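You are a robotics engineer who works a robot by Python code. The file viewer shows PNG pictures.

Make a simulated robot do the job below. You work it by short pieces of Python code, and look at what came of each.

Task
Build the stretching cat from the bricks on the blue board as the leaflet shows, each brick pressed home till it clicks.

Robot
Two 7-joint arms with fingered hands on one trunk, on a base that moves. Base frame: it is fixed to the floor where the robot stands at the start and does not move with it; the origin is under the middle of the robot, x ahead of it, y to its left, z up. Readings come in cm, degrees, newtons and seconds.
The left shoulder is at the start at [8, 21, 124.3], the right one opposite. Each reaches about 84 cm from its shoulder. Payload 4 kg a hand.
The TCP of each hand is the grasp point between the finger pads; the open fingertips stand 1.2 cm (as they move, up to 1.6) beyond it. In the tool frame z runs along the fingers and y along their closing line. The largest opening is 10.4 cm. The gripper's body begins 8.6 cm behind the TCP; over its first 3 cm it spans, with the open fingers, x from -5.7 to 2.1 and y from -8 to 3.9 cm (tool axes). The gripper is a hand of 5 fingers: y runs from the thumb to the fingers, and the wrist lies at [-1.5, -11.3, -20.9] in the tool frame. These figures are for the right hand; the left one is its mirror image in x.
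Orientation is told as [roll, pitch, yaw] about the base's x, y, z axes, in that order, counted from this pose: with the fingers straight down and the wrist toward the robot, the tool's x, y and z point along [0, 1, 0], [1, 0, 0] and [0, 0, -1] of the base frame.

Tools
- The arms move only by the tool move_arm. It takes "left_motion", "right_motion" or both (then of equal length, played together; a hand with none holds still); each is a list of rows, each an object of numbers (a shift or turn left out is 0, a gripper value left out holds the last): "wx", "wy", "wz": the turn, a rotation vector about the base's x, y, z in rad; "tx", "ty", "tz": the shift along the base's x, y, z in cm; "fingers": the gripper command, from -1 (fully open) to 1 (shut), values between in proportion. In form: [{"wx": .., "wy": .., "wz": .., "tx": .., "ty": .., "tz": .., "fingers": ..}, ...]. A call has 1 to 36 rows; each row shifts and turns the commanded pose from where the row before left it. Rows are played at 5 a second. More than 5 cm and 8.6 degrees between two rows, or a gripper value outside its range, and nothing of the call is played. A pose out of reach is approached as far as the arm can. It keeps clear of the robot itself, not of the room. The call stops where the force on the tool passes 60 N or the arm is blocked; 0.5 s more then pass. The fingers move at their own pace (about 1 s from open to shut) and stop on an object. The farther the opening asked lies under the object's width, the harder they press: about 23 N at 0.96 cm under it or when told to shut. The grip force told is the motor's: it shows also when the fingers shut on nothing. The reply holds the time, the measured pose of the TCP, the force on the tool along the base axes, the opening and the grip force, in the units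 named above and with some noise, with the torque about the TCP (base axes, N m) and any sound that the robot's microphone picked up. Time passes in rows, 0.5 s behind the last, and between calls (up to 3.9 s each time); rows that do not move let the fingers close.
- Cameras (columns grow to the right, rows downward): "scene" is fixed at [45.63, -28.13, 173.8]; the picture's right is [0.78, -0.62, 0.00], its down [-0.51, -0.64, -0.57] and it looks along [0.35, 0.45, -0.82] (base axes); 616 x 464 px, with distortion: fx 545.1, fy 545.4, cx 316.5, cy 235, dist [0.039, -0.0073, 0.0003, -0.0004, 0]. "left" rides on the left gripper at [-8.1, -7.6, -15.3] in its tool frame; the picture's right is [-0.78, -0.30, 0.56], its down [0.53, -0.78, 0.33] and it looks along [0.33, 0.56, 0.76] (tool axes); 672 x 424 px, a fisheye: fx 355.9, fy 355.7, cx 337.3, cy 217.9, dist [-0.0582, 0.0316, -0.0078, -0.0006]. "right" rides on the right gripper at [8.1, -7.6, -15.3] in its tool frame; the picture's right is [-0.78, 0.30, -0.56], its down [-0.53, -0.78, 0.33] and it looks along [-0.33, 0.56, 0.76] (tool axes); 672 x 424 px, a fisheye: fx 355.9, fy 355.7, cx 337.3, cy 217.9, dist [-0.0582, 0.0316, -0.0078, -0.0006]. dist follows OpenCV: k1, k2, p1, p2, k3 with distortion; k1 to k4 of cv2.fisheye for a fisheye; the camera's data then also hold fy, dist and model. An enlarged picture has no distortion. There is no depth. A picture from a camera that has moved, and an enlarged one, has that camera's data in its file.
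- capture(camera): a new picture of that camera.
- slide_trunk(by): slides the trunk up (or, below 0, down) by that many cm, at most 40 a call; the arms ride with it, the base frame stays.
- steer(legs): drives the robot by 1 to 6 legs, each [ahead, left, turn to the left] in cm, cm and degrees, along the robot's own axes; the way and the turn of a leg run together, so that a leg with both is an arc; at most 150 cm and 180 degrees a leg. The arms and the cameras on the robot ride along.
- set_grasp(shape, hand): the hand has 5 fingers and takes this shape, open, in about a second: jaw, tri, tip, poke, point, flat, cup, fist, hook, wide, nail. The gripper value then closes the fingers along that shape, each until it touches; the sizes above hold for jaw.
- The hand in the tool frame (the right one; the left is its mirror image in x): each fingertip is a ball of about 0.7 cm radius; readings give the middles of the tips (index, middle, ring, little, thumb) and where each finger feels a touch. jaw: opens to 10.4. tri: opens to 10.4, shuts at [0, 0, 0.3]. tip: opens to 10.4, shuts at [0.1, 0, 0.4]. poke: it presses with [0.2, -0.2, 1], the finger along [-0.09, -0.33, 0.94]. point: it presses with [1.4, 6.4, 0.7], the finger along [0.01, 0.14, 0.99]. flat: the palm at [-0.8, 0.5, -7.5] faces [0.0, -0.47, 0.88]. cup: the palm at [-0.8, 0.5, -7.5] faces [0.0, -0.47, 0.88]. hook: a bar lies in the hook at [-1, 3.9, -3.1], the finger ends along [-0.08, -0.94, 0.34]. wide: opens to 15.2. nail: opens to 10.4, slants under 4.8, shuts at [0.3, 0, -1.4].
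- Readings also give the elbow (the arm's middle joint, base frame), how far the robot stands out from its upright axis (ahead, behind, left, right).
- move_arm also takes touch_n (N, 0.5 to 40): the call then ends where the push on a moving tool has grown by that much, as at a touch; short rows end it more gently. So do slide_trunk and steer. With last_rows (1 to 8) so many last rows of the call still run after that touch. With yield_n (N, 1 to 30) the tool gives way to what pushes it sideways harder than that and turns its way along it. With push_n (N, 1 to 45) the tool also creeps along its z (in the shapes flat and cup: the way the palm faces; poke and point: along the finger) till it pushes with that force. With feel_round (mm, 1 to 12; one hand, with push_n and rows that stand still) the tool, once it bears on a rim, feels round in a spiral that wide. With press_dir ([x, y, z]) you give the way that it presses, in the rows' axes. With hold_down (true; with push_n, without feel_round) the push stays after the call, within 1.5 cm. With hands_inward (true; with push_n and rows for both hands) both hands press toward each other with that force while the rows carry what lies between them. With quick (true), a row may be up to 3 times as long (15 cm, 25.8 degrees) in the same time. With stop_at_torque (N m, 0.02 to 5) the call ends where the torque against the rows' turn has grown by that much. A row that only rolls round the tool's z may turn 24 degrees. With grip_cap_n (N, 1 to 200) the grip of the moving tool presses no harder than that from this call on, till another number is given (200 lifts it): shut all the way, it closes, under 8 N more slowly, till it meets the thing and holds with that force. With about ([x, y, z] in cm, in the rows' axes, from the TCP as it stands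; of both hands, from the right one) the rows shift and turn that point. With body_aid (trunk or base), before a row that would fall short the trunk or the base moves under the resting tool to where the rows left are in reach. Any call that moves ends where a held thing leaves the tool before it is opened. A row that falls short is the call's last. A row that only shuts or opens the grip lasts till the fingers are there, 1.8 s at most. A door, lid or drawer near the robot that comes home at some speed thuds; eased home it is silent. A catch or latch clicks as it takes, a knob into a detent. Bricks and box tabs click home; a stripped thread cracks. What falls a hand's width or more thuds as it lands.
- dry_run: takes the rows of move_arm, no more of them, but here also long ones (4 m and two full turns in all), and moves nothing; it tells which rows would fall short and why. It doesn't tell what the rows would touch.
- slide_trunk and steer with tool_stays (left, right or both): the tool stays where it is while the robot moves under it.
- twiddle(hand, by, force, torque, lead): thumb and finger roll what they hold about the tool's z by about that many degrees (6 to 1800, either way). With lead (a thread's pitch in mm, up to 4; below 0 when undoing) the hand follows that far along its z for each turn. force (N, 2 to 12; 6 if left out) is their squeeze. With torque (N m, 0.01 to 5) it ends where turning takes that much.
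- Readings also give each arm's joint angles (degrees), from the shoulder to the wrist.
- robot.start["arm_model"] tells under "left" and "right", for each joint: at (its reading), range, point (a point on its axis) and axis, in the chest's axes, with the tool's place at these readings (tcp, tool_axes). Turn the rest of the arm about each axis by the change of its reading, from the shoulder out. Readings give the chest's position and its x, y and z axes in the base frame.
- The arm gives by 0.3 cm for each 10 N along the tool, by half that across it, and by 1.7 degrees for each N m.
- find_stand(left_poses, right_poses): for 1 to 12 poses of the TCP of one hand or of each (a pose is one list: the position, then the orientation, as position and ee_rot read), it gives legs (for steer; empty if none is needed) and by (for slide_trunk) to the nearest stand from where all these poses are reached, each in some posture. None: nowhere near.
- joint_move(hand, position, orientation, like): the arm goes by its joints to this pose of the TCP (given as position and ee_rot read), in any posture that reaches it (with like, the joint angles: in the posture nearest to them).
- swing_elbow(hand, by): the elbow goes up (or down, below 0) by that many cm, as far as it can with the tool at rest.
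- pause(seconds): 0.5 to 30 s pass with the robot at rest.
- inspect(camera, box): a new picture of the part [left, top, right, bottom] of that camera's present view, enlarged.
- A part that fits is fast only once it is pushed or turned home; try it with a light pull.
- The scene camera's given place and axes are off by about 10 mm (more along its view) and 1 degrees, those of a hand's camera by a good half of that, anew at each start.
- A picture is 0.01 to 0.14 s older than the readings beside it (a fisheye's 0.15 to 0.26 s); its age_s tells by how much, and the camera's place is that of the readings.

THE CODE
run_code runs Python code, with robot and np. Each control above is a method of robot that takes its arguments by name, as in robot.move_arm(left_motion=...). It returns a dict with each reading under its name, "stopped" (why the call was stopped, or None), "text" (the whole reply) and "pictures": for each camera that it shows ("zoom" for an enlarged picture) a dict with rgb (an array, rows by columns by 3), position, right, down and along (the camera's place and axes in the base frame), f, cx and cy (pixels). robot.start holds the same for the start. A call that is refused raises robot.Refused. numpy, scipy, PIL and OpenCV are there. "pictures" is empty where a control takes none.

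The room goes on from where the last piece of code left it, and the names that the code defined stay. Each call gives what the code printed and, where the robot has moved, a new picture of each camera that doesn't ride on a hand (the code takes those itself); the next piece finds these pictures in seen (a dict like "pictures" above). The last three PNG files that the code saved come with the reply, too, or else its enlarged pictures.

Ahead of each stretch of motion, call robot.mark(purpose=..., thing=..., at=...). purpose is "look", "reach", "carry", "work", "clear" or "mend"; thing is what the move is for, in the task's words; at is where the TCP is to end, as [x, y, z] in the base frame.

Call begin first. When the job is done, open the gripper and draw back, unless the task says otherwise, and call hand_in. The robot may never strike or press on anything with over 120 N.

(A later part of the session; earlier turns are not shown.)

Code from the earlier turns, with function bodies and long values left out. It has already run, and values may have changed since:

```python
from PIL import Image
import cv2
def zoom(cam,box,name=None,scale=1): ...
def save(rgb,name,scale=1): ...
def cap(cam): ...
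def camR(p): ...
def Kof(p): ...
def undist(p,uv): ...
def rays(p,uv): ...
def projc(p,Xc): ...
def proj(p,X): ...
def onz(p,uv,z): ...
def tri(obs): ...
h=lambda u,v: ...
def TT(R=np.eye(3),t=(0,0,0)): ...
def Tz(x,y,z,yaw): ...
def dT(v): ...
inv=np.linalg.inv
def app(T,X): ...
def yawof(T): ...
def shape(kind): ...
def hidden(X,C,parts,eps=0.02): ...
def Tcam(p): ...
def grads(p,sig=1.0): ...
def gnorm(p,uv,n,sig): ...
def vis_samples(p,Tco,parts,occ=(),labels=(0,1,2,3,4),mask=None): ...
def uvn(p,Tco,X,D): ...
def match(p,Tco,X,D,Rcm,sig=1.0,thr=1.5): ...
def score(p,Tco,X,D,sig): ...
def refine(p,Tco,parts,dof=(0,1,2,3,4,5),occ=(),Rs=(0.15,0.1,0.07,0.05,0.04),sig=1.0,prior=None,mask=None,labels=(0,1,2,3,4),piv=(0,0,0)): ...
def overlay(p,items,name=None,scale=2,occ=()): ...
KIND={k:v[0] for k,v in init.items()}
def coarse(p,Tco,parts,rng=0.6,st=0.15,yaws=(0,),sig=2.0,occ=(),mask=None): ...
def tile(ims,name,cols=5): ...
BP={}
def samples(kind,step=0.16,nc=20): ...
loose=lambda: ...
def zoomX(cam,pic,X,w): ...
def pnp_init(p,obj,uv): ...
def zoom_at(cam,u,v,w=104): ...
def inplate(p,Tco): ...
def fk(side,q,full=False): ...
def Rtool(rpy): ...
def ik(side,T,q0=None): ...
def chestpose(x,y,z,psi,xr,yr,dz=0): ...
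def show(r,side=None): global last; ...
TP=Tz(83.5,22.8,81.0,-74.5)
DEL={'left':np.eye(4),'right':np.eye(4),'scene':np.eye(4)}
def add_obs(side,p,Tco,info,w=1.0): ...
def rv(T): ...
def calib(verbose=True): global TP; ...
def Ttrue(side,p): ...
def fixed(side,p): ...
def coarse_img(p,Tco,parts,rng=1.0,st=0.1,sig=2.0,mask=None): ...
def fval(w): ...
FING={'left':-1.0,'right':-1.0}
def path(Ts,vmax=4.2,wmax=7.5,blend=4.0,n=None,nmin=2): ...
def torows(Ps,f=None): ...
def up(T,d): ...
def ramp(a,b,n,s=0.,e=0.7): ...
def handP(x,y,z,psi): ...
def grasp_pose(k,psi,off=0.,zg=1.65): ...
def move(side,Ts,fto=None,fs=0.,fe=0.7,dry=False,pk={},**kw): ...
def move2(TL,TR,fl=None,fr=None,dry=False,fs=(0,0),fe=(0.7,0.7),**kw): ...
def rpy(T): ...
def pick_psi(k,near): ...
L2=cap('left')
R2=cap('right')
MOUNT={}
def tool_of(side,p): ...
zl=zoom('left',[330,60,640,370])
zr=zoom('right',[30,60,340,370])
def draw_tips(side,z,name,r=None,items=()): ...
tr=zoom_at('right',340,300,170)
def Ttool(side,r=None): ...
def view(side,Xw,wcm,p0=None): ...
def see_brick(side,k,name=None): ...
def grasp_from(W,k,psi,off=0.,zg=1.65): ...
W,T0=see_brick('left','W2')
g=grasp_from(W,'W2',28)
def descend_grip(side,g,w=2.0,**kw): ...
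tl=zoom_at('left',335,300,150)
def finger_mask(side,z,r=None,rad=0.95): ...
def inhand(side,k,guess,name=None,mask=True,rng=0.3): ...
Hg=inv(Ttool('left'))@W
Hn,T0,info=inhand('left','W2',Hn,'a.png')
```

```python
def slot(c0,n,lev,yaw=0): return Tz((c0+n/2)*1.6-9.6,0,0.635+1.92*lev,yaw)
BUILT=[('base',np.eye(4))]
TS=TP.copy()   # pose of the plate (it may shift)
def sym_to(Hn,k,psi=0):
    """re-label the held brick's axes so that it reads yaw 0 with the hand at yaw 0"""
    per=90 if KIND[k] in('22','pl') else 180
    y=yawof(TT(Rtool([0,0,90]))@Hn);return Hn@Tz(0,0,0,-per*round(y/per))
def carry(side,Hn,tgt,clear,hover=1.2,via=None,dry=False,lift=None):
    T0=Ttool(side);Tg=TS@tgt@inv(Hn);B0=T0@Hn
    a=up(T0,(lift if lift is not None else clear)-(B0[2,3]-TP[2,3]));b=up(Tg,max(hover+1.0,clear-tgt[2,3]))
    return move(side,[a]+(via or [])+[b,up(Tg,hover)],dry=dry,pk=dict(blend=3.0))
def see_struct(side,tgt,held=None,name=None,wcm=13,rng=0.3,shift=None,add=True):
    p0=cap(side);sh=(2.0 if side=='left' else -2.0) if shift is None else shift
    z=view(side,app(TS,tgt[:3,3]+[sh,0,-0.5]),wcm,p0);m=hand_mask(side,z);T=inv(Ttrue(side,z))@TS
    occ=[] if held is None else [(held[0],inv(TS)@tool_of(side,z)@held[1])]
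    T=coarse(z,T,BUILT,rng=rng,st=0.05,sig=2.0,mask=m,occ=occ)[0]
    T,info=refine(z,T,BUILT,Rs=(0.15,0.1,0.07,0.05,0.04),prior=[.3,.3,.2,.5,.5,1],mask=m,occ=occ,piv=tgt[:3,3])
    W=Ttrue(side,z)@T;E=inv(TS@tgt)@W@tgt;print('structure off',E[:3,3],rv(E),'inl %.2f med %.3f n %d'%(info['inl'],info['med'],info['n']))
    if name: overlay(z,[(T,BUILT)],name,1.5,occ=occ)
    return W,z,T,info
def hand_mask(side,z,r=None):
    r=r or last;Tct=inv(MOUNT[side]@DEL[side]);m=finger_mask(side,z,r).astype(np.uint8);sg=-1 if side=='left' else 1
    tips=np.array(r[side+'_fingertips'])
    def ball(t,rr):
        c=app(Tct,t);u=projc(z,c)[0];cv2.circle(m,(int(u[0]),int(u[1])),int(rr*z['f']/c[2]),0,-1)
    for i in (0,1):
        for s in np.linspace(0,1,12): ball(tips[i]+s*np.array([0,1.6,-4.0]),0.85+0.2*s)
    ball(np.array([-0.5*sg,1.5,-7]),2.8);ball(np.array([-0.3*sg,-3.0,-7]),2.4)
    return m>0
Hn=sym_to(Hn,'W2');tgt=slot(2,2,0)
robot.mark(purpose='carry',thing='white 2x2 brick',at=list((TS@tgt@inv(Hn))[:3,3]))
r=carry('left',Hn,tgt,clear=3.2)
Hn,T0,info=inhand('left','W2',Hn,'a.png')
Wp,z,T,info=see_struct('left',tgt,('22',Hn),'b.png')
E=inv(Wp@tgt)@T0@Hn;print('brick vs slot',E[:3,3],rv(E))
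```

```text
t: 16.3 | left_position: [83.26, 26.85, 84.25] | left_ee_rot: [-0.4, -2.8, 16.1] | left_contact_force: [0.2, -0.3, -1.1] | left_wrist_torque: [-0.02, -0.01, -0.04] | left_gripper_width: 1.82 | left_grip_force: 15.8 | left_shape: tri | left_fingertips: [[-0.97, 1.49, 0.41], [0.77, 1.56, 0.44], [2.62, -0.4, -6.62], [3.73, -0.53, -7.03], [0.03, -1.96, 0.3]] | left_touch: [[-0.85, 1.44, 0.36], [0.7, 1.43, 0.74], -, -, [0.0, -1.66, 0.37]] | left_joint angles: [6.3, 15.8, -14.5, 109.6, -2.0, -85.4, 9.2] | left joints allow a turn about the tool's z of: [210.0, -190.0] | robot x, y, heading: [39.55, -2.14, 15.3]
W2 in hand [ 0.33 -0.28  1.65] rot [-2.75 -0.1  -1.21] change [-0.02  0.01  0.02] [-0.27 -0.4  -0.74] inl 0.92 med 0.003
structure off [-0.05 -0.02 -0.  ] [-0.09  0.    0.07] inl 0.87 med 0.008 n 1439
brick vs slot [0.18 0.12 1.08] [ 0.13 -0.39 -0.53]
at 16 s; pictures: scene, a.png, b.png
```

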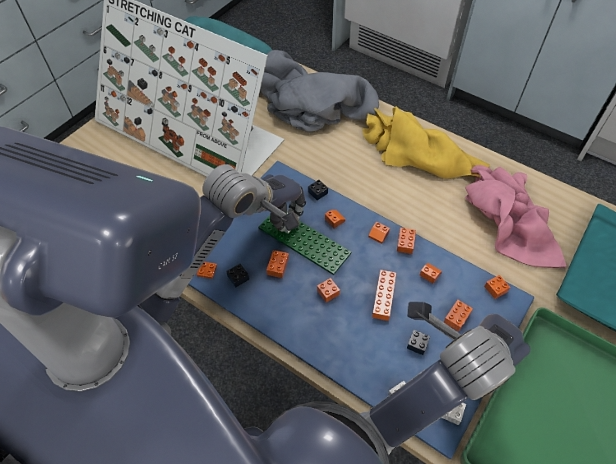

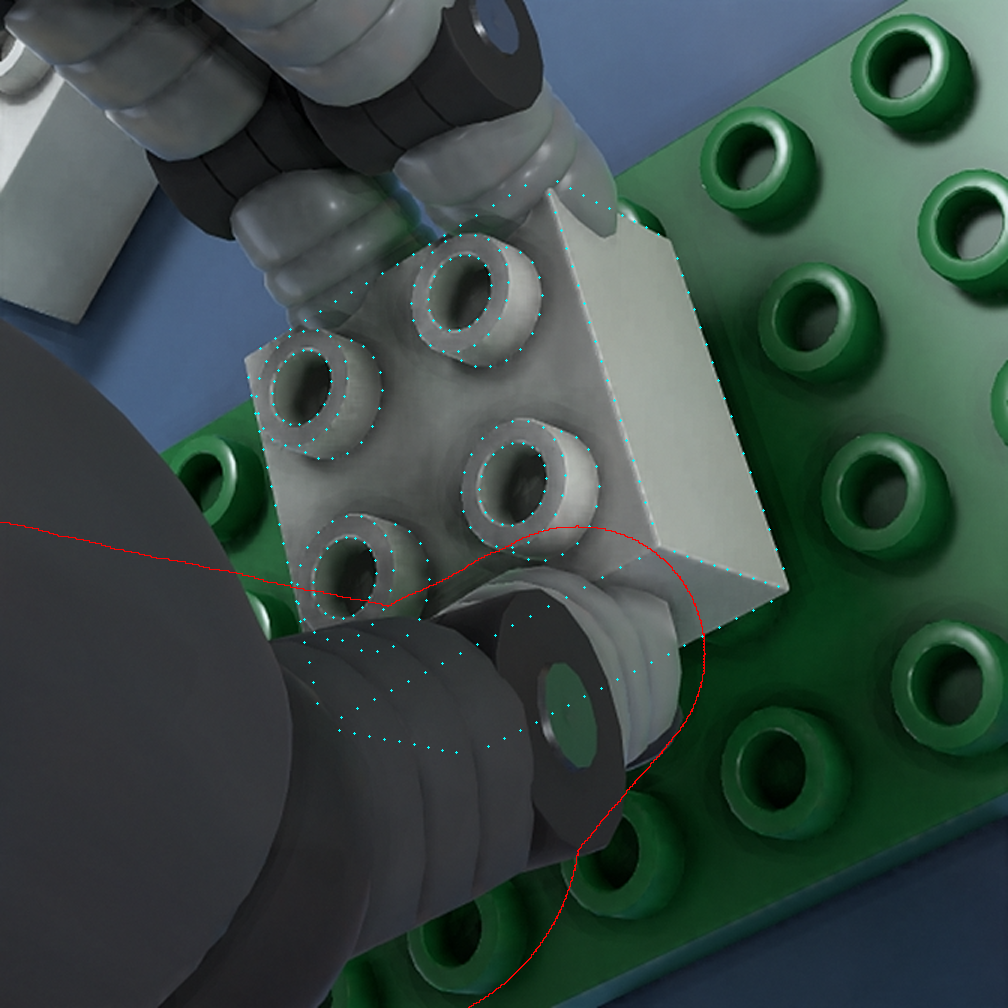

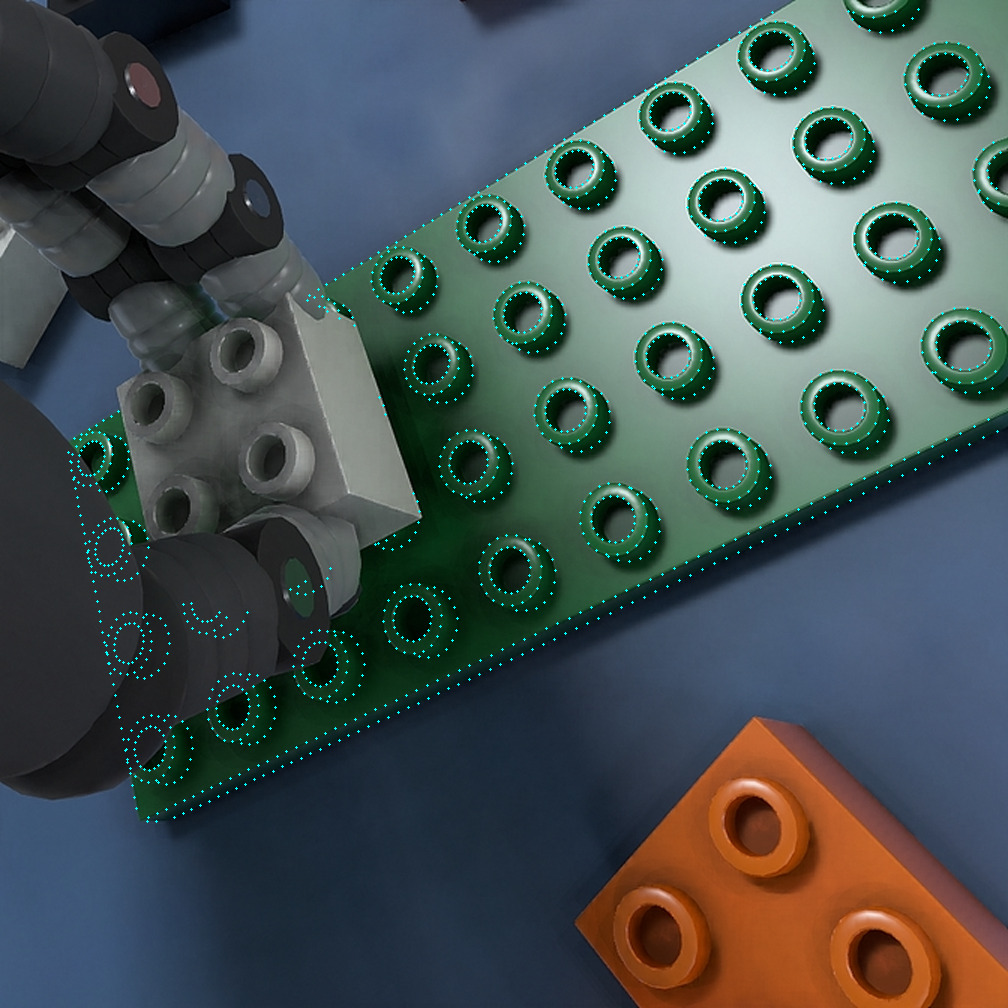

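```python
add_obs('left',z,T,info)
robot.mark(purpose='carry',thing='white 2x2 brick',at=list((Wp@tgt@inv(Hn))[:3,3]))
goal=up(Wp@tgt@inv(Hn),0.55)
r=show(robot.move_arm(left_motion=torows(path([T0,goal],n=2))),'left')
def check(side,k,Hn,tgt,names=(None,None),**kw):
    Hn,T0,_=inhand(side,k,Hn,names[0],rng=0.16)
    Wp,z,T,info=see_struct(side,tgt,(KIND[k],Hn),names[1],**kw)
    E=inv(Wp@tgt)@T0@Hn;print('>> brick vs slot',E[:3,3],rv(E));return Hn,T0,Wp,(z,T,info),E
Hn,T0,Wp,ob,E=check('left','W2',Hn,tgt)
```

```text
t: 17.2 | left_position: [82.9, 27.02, 83.83] | left_ee_rot: [0.3, -2.8, 16.5] | left_contact_force: [0.2, 0.7, 0.6] | left_wrist_torque: [0.02, -0.03, -0.01] | left_gripper_width: 1.82 | left_grip_force: 16.2 | left_shape: tri | left_fingertips: [[-0.97, 1.49, 0.41], [0.77, 1.56, 0.44], [2.62, -0.4, -6.62], [3.73, -0.53, -7.03], [0.03, -1.96, 0.3]] | left_touch: [[-0.78, 1.35, 0.49], [0.73, 1.4, 0.67], -, -, [-0.08, -1.74, 0.32]] | left_joint angles: [6.3, 15.0, -14.6, 109.6, -3.0, -84.8, 9.2] | left joints allow a turn about the tool's z of: [210.0, -190.0] | robot x, y, heading: [39.55, -2.14, 15.3]
W2 in hand [ 0.33 -0.28  1.65] rot [-2.72 -0.07 -1.24] change [-0.  0. -0.] [ 0.02  0.03 -0.04] inl 0.90 med 0.004
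structure off [-0.05 -0.01 -0.04] [0.2  0.22 0.48] inl 0.86 med 0.008 n 1450
>> brick vs slot [-0.17  0.03  0.67] [-0.2   0.02 -0.55]
at 17 s; pictures: scene, 085_zoom.png, 087_zoom.png
```

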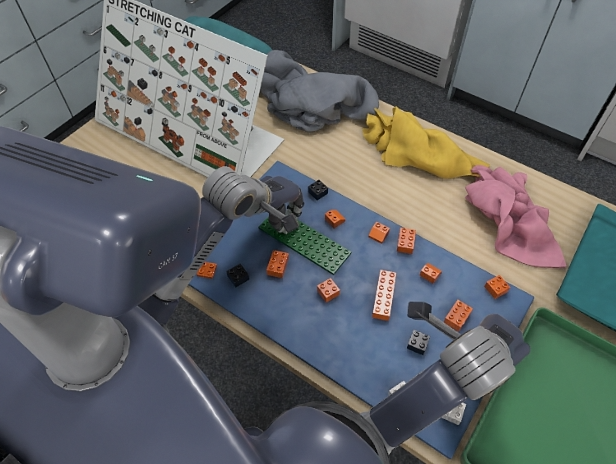

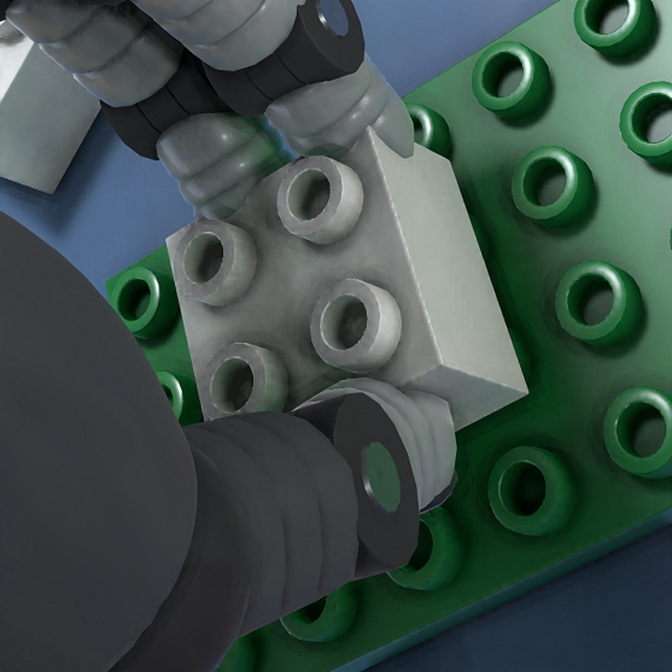

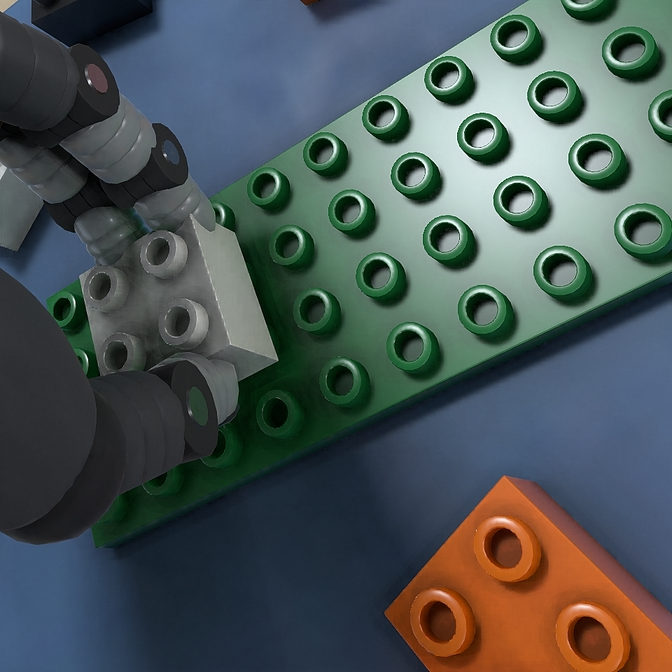

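```python
r=show(robot.pause(seconds=0.6),'left')
Hn,T0,Wp,ob,E=check('left','W2',Hn,tgt);print(T0[:3,3],rpy(T0),goal[:3,3],rpy(goal))
```

```text
t: 17.8 | left_position: [82.94, 27.01, 83.84] | left_ee_rot: [0.4, -2.7, 16.4] | left_contact_force: [-0.8, 0.0, 0.0] | left_mean force: [0.01, 0.0, -0.25] | left_wrist_torque: [-0.02, 0.01, 0.0] | left_gripper_width: 1.82 | left_grip_force: 16.3 | left_shape: tri | left_fingertips: [[-0.97, 1.49, 0.41], [0.77, 1.56, 0.44], [2.62, -0.4, -6.62], [3.73, -0.53, -7.03], [0.03, -1.96, 0.3]] | left_touch: [[-0.91, 1.29, 0.48], [0.7, 1.45, 0.6], -, -, [0.08, -1.68, 0.27]] | left_joint angles: [6.3, 15.2, -14.5, 109.4, -2.8, -85.0, 9.1] | robot x, y, heading: [39.55, -2.14, 15.3]
W2 in hand [ 0.33 -0.28  1.65] rot [-2.75 -0.06 -1.21] change [ 0. -0.  0.] [-0.03  0.01  0.03] inl 0.92 med 0.004
structure off [-0.1   0.1  -0.03] [-0.21  0.05  0.04] inl 0.86 med 0.008 n 1459
>> brick vs slot [-0.14 -0.01  0.68] [-0.07  0.18 -0.17]
[83.11 27.23 83.91] [ 0.28 -2.47 16.35] [83.04 27.03 83.81] [ 0.08 -2.66 16.56]
at 18 s; pictures: scene, 091_zoom.png, 093_zoom.png
```

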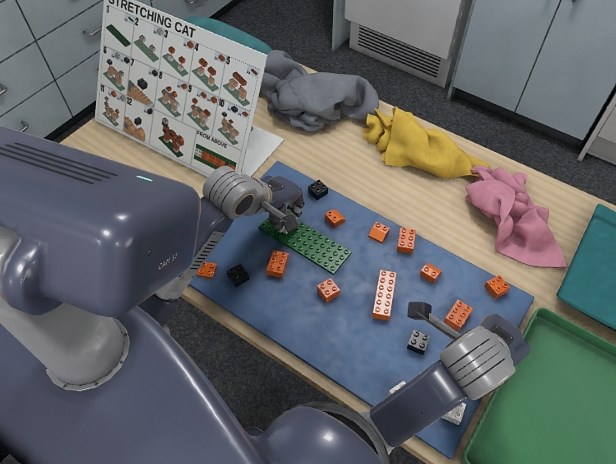

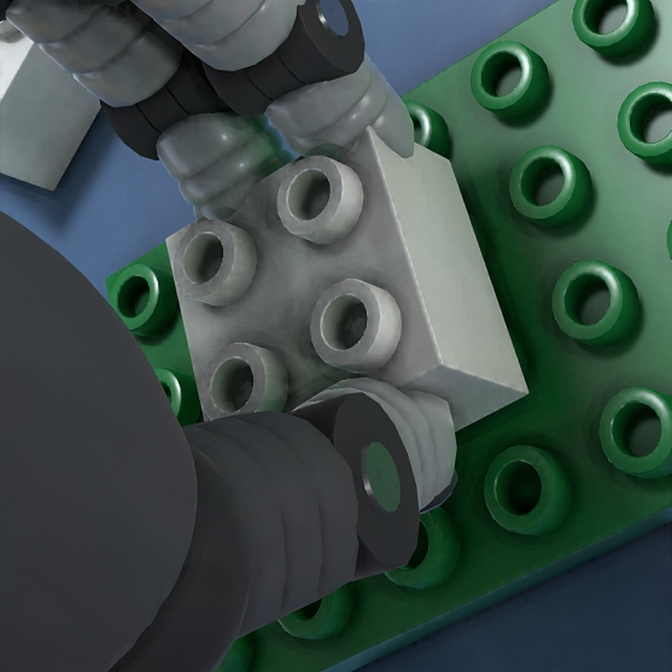

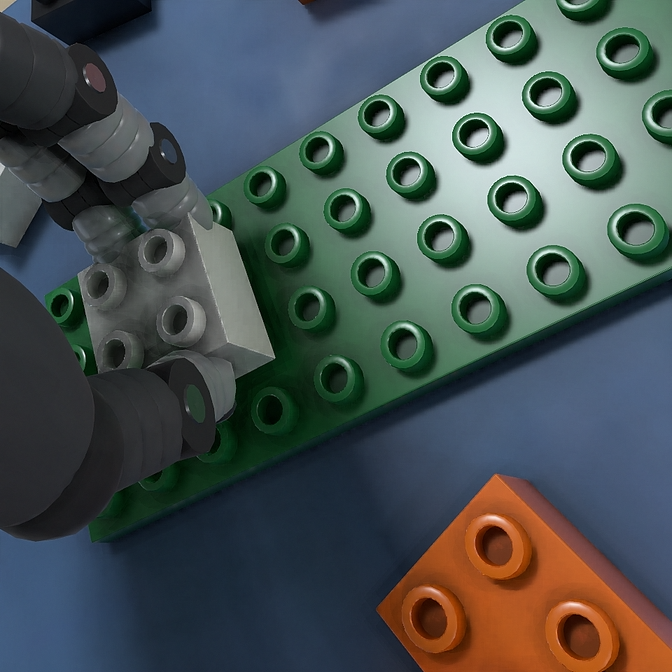

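```python
add_obs('left',*ob)
seat=Wp@tgt@inv(Hn);hgt=E[2,3]
robot.mark(purpose='work',thing='white 2x2 brick',at=list(seat[:3,3]))
rows=torows([T0,up(seat,hgt-0.05),up(seat,0.45),up(seat,0.25),up(seat,0.1),up(seat,-0.05)])
r=show(robot.move_arm(left_motion=rows,touch_n=5),'left')
Hn,T0,Wp,ob,E=check('left','W2',Hn,tgt)
```

```text
t: 19.0 | left_position: [83.01, 27.06, 83.46] | left_ee_rot: [0.3, -2.8, 16.4] | left_contact_force: [0.5, 0.9, 2.1] | left_wrist_torque: [-0.02, 0.15, 0.0] | left_gripper_width: 1.83 | left_grip_force: 16.4 | left_shape: tri | left_fingertips: [[-0.79, 1.54, 0.37], [0.77, 1.56, 0.44], [2.55, -0.37, -6.49], [3.77, -0.62, -6.99], [0.03, -1.96, 0.3]] | left_touch: [[-0.84, 1.42, 0.33], [0.77, 1.51, 0.41], -, -, [-0.03, -1.68, 0.28]] | left_joint angles: [6.4, 14.5, -14.5, 108.9, -2.9, -83.6, 9.1] | left joints allow a turn about the tool's z of: [210.0, -190.0] | robot x, y, heading: [39.55, -2.14, 15.3]
W2 in hand [ 0.29 -0.29  1.6 ] rot [-2.84 -0.61 -1.22] change [ 0.04 -0.01  0.05] [-0.09 -0.54 -0.02] inl 0.91 med 0.004
structure off [-0.21  0.   -0.1 ] [-0.12  0.08  0.06] inl 0.87 med 0.008 n 1423
>> brick vs slot [-0.02  0.02  0.3 ] [-0.02 -0.36 -0.18]
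at 19 s; pictures: scene, 097_zoom.png, 099_zoom.png
```

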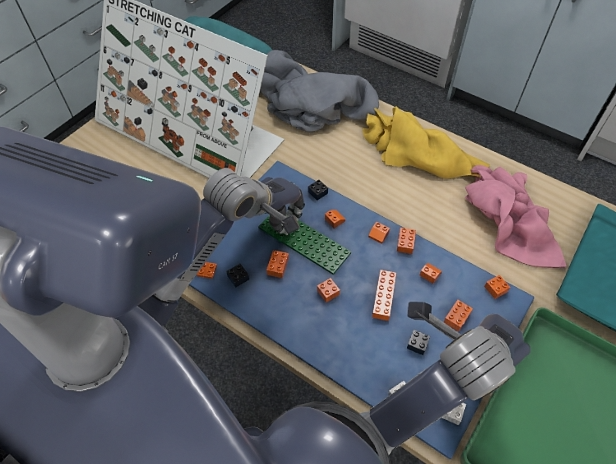

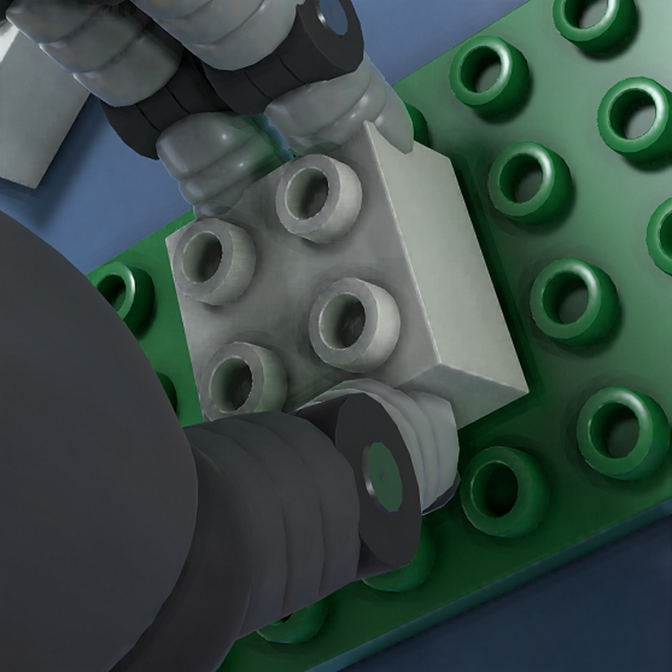

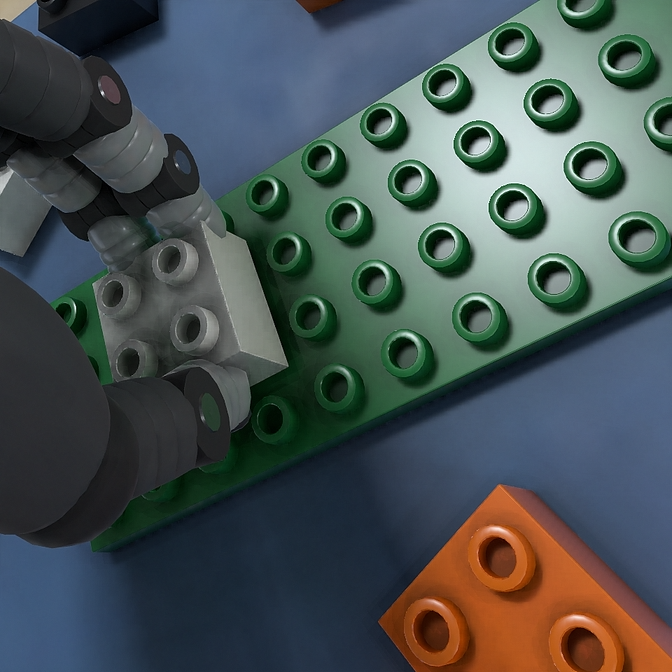

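```python
print(r['stopped'])
r=show(robot.move_arm(left_motion=[{},{},{},{},{}],push_n=15,press_dir=[0,0,-1]),'left');print(r['stopped'],[k for k in r if not k.startswith(('left','right'))])
Hn,T0,Wp,ob,E=check('left','W2',Hn,tgt)
```

```text
None
t: 20.1 | left_position: [83.0, 27.16, 82.88] | left_ee_rot: [0.4, -2.9, 16.3] | left_contact_force: [-0.9, -0.2, 15.4] | left_mean force: [0.95, 0.74, 9.91] | left_wrist_torque: [-0.07, -0.11, 0.01] | left_gripper_width: 1.87 | left_grip_force: 15.9 | left_shape: tri | left_fingertips: [[-0.81, 1.58, 0.36], [0.77, 1.56, 0.44], [2.55, -0.37, -6.49], [3.77, -0.62, -6.99], [0.06, -1.8, 0.35]] | left_joint angles: [6.5, 13.8, -14.4, 108.2, -3.0, -82.2, 8.9] | left joints allow a turn about the tool's z of: [210.0, -190.0] | robot x, y, heading: [39.54, -2.14, 15.3]
None ['stopped', 'text', 't', 'trunk travel left (down, up)', 'robot x, y, heading', 'stands out', 'chest position', 'chest axes', 'pictures']
W2 in hand [ 0.51 -0.01  1.74] rot [-3.7  -2.   -2.26] change [-0.22  0.28 -0.12] [-0.85 -1.38 -1.07] inl 0.63 med 0.011
structure off [-0.18  0.1  -0.02] [ 0.03  0.01 -0.06] inl 0.86 med 0.008 n 1430
>> brick vs slot [-0.29  0.29 -0.37] [-0.91 -1.76 -1.16]
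at 20 s; pictures: scene, 103_zoom.png, 105_zoom.png
```

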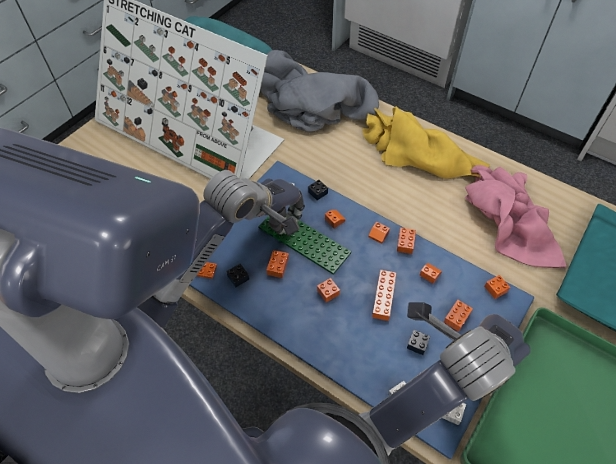

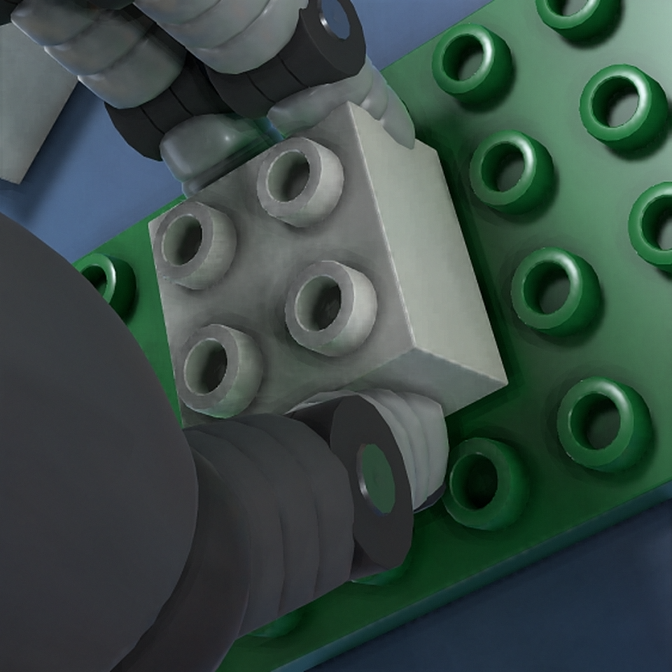

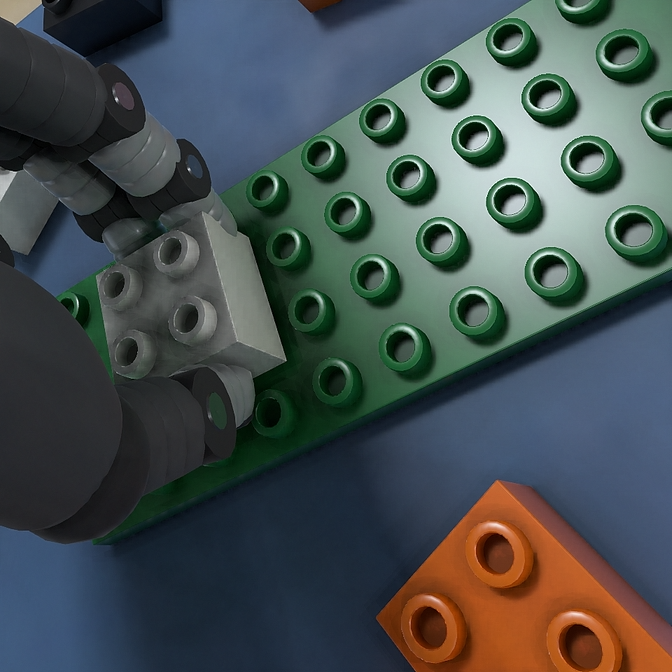

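```python
def seated(side,kind,tgt,Wp,name=None,mask=True,z=None,occ=None):
    z=z or view(side,app(Wp@tgt,[0,0,1]),7.5 if kind!='26' else 13);parts=[(kind,np.eye(4))];m=finger_mask(side,z) if mask and side!='scene' else None
    C=inv(Ttrue(side,z))@Wp;best=(-1,None);oc=[(k,inv(tgt)@T) for k,T in (BUILT if occ is None else occ) if not np.allclose(T,tgt)]
    for hh in np.arange(-0.1,0.61,0.05):
        T,s=coarse(z,C@up(tgt,hh),parts,rng=0.08,st=0.04,sig=2.0,mask=m)
        if s>best[0]: best=(s,T)
    T,info=refine(z,best[1],parts,Rs=(0.1,0.08,0.06,0.04,0.03),prior=[.2,.2,.2,3,3,3],mask=m,piv=(0,0,1.5),occ=oc)
    E=inv(C@tgt)@T;print('>> seated?',E[:3,3],rv(E),'inl %.2f med %.3f'%(info['inl'],info['med']))
    if name: overlay(z,[(T,parts)],name,1.5,occ=oc)
    return E,(MOUNT[side]@DEL[side]@T if side!='scene' else None)
E,Hn=seated('left','22',tgt,Wp,'a.png');print(Hn[:3,3])
```

```text
>> seated? [-0.02  0.01  0.26] [-2.14 -0.   -0.51] inl 0.94 med 0.004
[ 0.25 -0.26  1.1 ]
at 20 s; pictures: a.png
```

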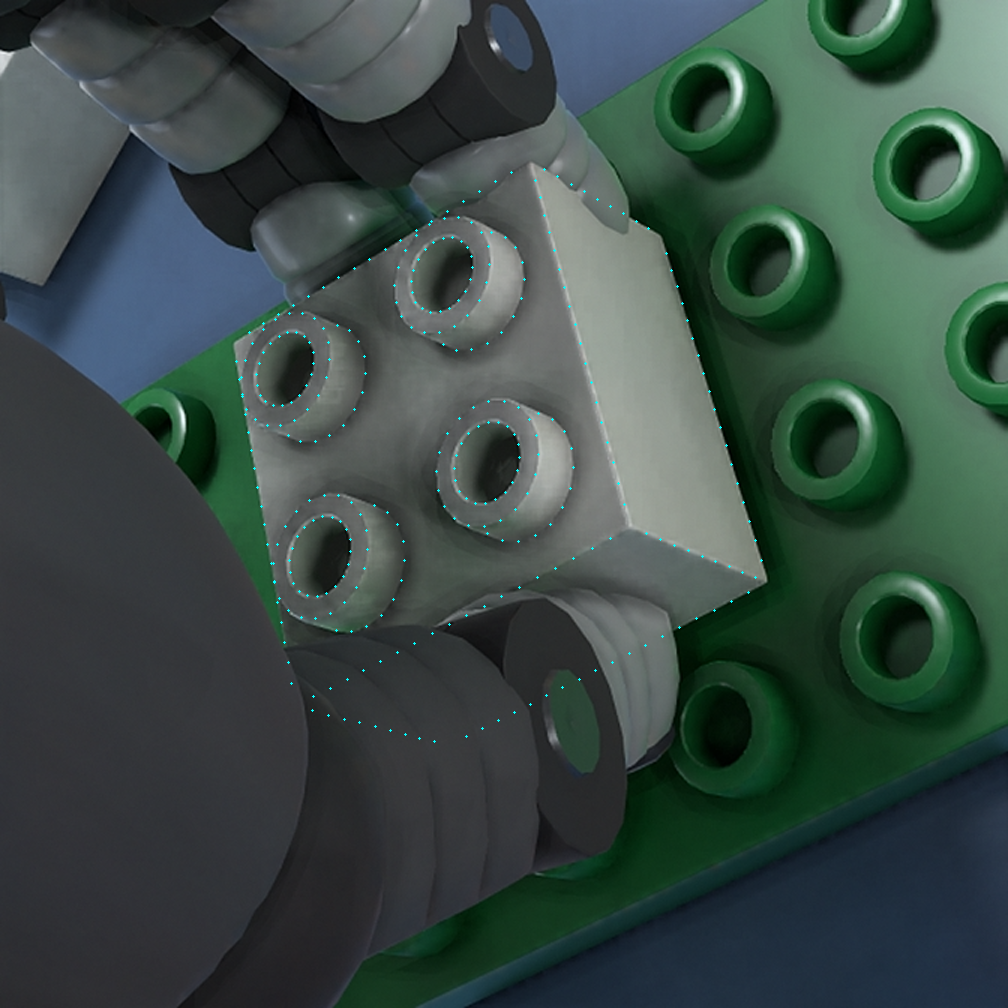

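```python
def top_pose(Wp,tgt,dx=0.,hh=0.,H=1.92,psi=0): return Wp@TT(t=tgt[:3,3])@Tz(dx,0,0,psi)@TT(Rtool([0,0,90]),[0,0,H+0.43+1.05+hh])
T0=Ttool('left');tp=top_pose(Wp,tgt,hh=0.65)
robot.mark(purpose='work',thing='white 2x2 brick',at=list(top_pose(Wp,tgt)[:3,3]))
rows=[{'fingers':fval(4.0)}]+torows(path([T0,tp],n=3))+[{'fingers':1.0}]
r=show(robot.move_arm(left_motion=rows),'left')
E,_=seated('left','22',tgt,Wp,'a.png',mask=True)
```

```text
t: 23.4 | left_position: [82.78, 27.17, 85.07] | left_ee_rot: [-0.2, 0.1, 15.4] | left_contact_force: [0.2, -0.6, 5.3] | left_wrist_torque: [-0.07, -0.01, -0.02] | left_gripper_width: 0.45 | left_grip_force: 0.0 | left_shape: tri | left_fingertips: [[-0.89, 0.59, 0.39], [0.79, 0.84, 0.36], [2.52, -0.74, -5.44], [3.76, -0.81, -6.24], [0.06, -1.17, 0.35]] | left_joint angles: [6.6, 19.1, -13.6, 109.0, 0.0, -90.8, 7.8] | left joints allow a turn about the tool's z of: [210.0, -190.0] | robot x, y, heading: [39.55, -2.14, 15.3]
>> seated? [-0.08 -0.09  0.66] [ 1.35 -0.09  2.62] inl 0.37 med 0.012
at 23 s; pictures: scene, a.png
```

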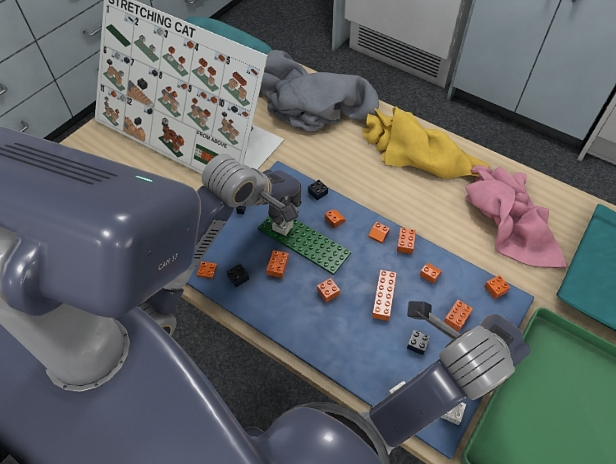

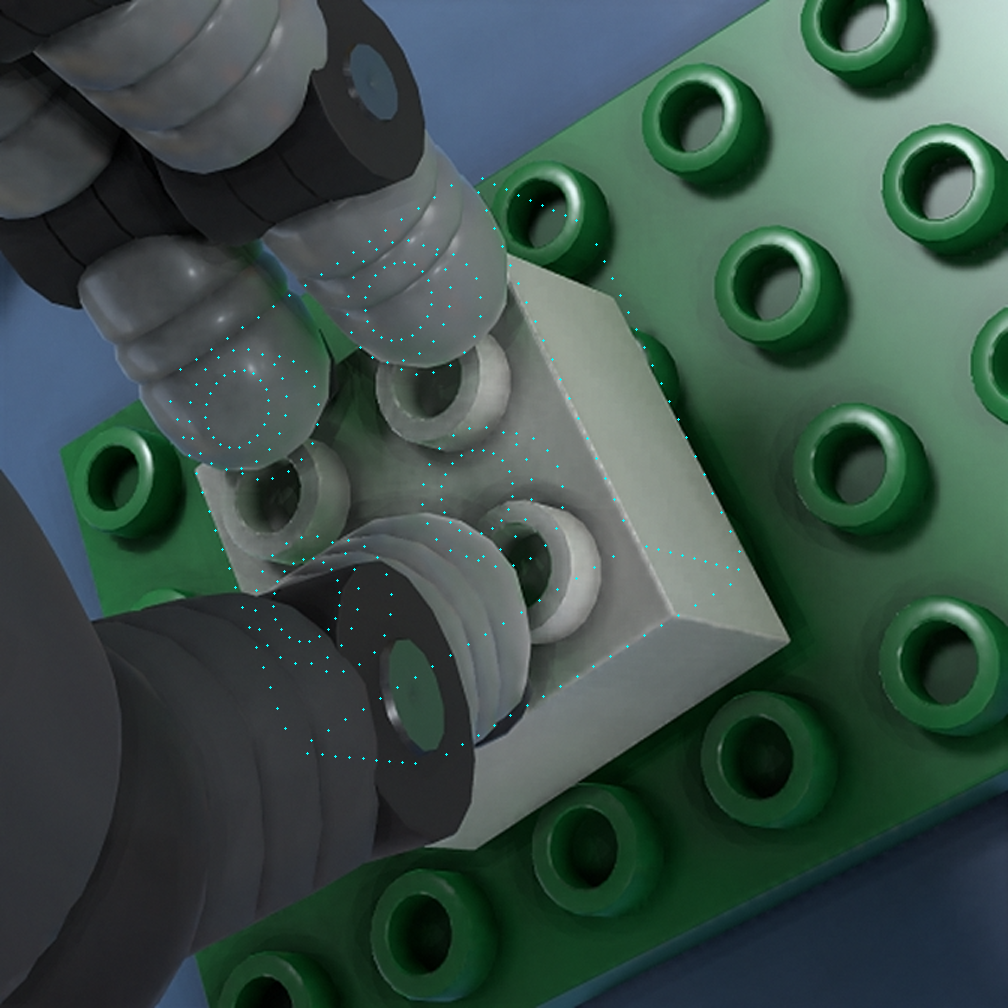

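```python
Wp2,z,T,info=see_struct('left',tgt,('22',inv(Ttool('left'))@Wp@up(tgt,0.3)),'b.png')
z=view('left',app(Wp@tgt,[0,0,1]),7.5);C=inv(Ttrue('left',z))@Wp2
q=lambda u,v:((u+.5)/1.5-.5,(v+.5)/1.5-.5)
a=1.575
T=pnp_init(z,[[a,-a,1.905],[a,-a,0],[a,a,0],[-a,-a,0],[-a,a,1.905],[a,a,1.905]],[q(675,618),q(790,640),q(612,297),q(470,850),q(195,466),q(490,245)][:6])
print((inv(C@tgt)@T)[:3,3],rv(inv(C@tgt)@T))
T=pnp_init(z,[[a,-a,1.905],[a,-a,0],[a,a,0],[-a,a,1.905],[.8,.8,2.32],[-.8,.8,2.32],[.8,-.8,2.32]],[q(675,618),q(790,640),q(612,297),q(195,466),q(432,390),q(272,500),q(520,565)])
T,info=refine(z,T,[('22',np.eye(4))],Rs=(0.1,0.08,0.06,0.04),mask=hand_mask('left',z),piv=(0,0,1.5))
print((inv(C@tgt)@T)[:3,3],rv(inv(C@tgt)@T),info['inl']);overlay(z,[(T,[('22',np.eye(4))])],'a.png',1.5)
zoom_at('scene',283,222,104);save(zoom_at('scene',283,222,104)['rgb'],'c.png',2)
```

```text
structure off [-0.01 -0.29  0.03] [-0.21 -0.05  0.73] inl 0.87 med 0.008 n 1562
[-0.29 -0.32  0.41] [ 0.96 -0.41  4.23]
[-0.28 -0.33  0.41] [ 0.77 -0.51  4.36] 0.8802816901408451
at 23 s; pictures: b.png, a.png, c.png
```

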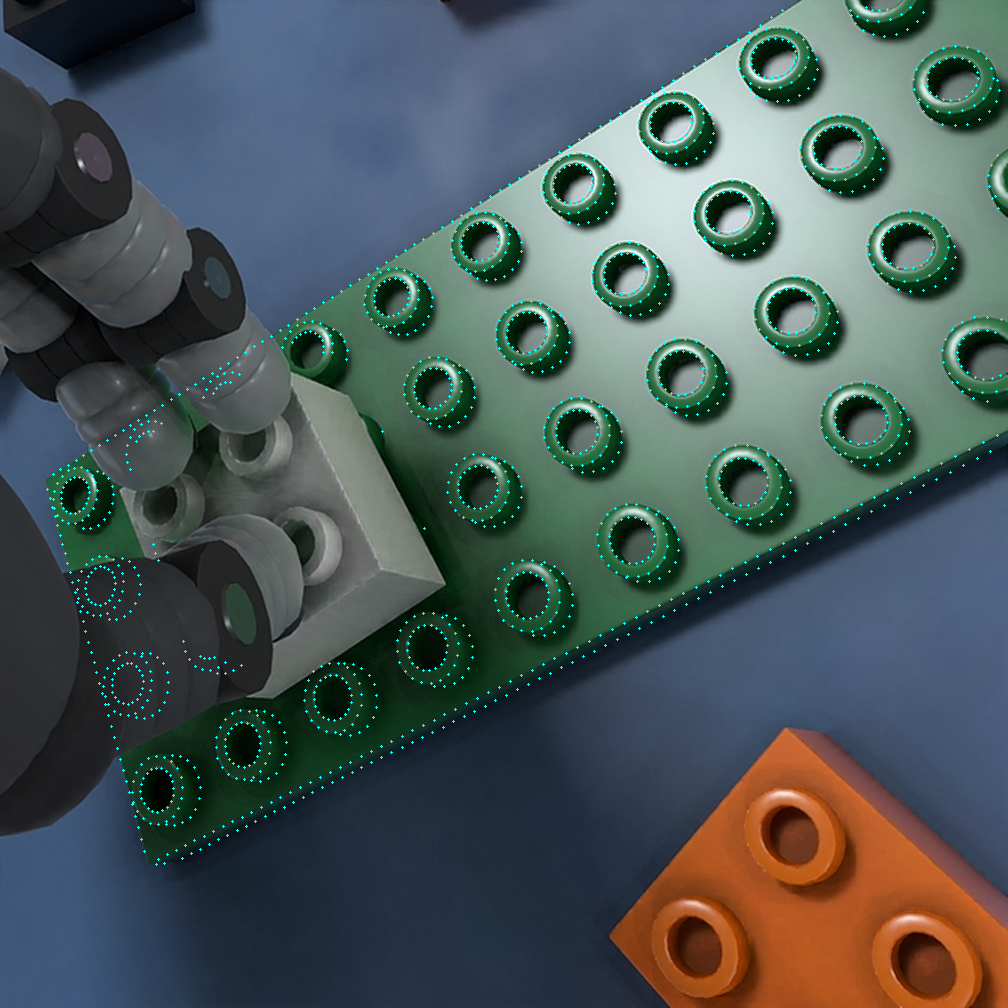

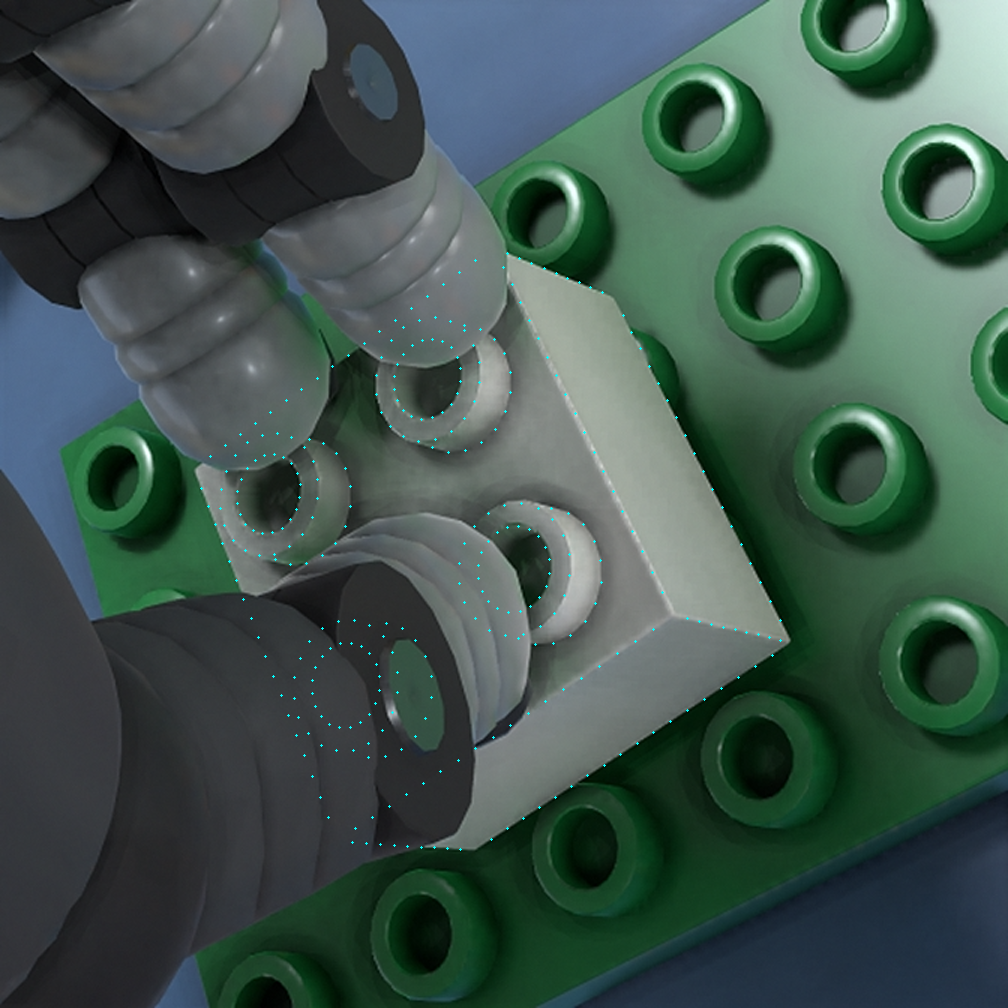

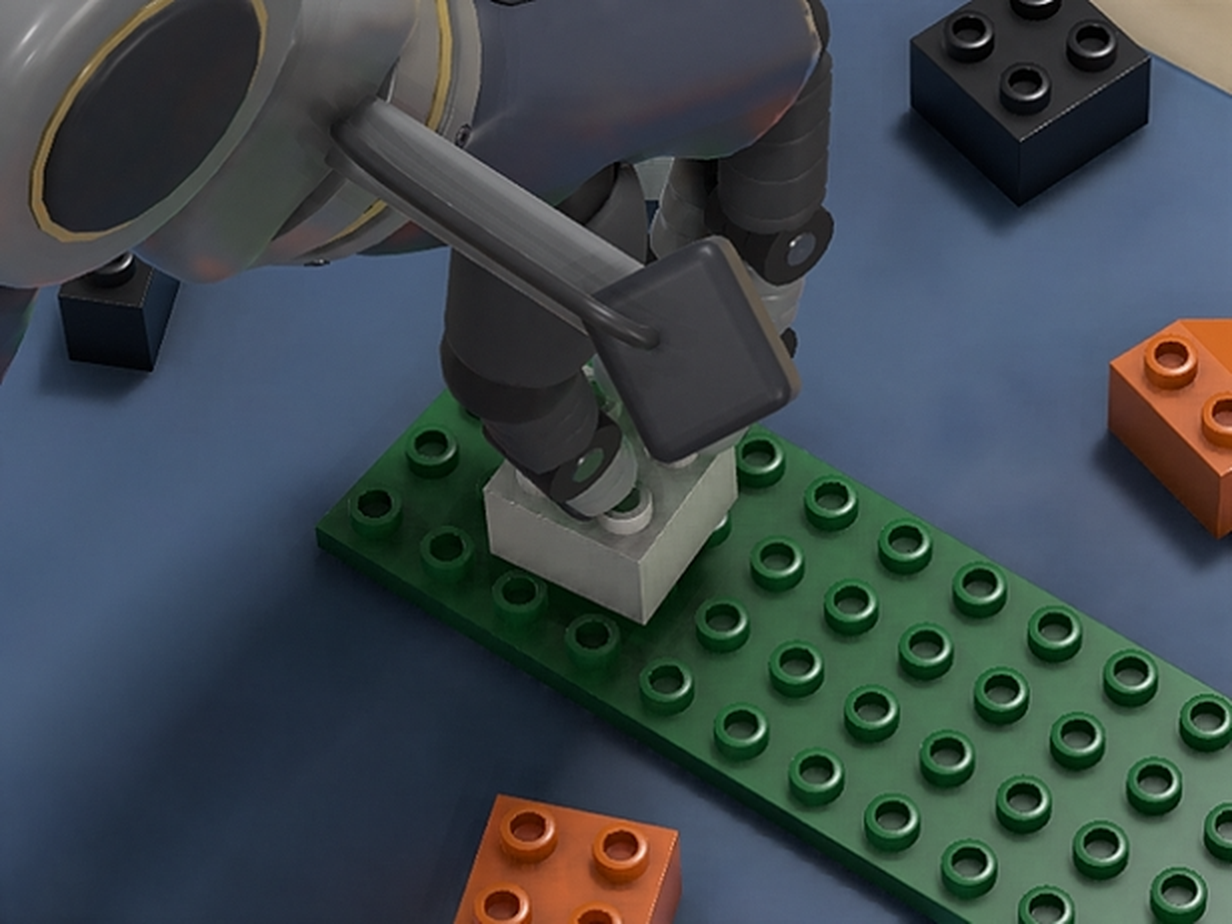

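```python
TS=Tz(*(Wp2@tgt@inv(tgt))[:2,3],TP[2,3],yawof(Wp2))
Wb=Ttrue('left',z)@T;Wb=Tz(*Wb[:3,3],yawof(Wb))
T0=Ttool('left');g=Wb@TT(Rtool([0,0,90]),[-0.12,0,1.8])
robot.mark(purpose='mend',thing='white 2x2 brick',at=list(g[:3,3]))
C0=up(T0,-0.16)
rows=torows([C0,up(T0,0.6)])+[{'fingers':fval(4.2)}]+torows(path([up(T0,0.6),g],n=3))+[{'fingers':1.0},{}]
r=show(robot.move_arm(left_motion=rows,grip_cap_n=200),'left')
Hg=inv(Ttool('left'))@Wb
Hn,T0,info=inhand('left','W2',Hg,'a.png',rng=0.45)
Wp,z,T,info=see_struct('left',tgt,('22',Hn));E=inv(Wp@tgt)@T0@Hn;print(E[:3,3],rv(E))
```

```text
t: 30.7 | left_position: [82.32, 27.5, 84.08] | left_ee_rot: [0.1, -0.3, 20.1] | left_contact_force: [0.4, 0.1, 2.8] | left_mean force: [1.47, 0.15, 3.4] | left_wrist_torque: [0.02, 0.12, -0.04] | left_gripper_width: 1.95 | left_grip_force: 16.7 | left_shape: tri | left_fingertips: [[-0.87, 1.45, 0.47], [0.82, 1.37, 0.43], [2.52, -0.74, -5.44], [3.76, -0.81, -6.24], [0.03, -2.42, 0.36]] | left_touch: [-, [0.88, 1.0, 0.51], -, -, [-0.01, -2.07, 0.27]] | left_joint angles: [5.8, 16.4, -13.9, 109.4, -4.3, -88.8, 12.2] | left joints allow a turn about the tool's z of: [210.0, -190.0] | robot x, y, heading: [39.55, -2.14, 15.3]
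W2 in hand [ 0.45 -0.32  2.13] rot [-0.17  0.01 -2.7 ] change [-0.58 -0.14 -0.06] [ 0.01 -0.01 -3.  ] inl 0.87 med 0.004
structure off [-0.01  0.03 -0.03] [-0.22  0.04 -0.1 ] inl 0.87 med 0.008 n 1509
[-0.84 -0.54  0.4 ] [ 0.24 -0.05  1.46]
at 31 s; pictures: scene, a.png
```

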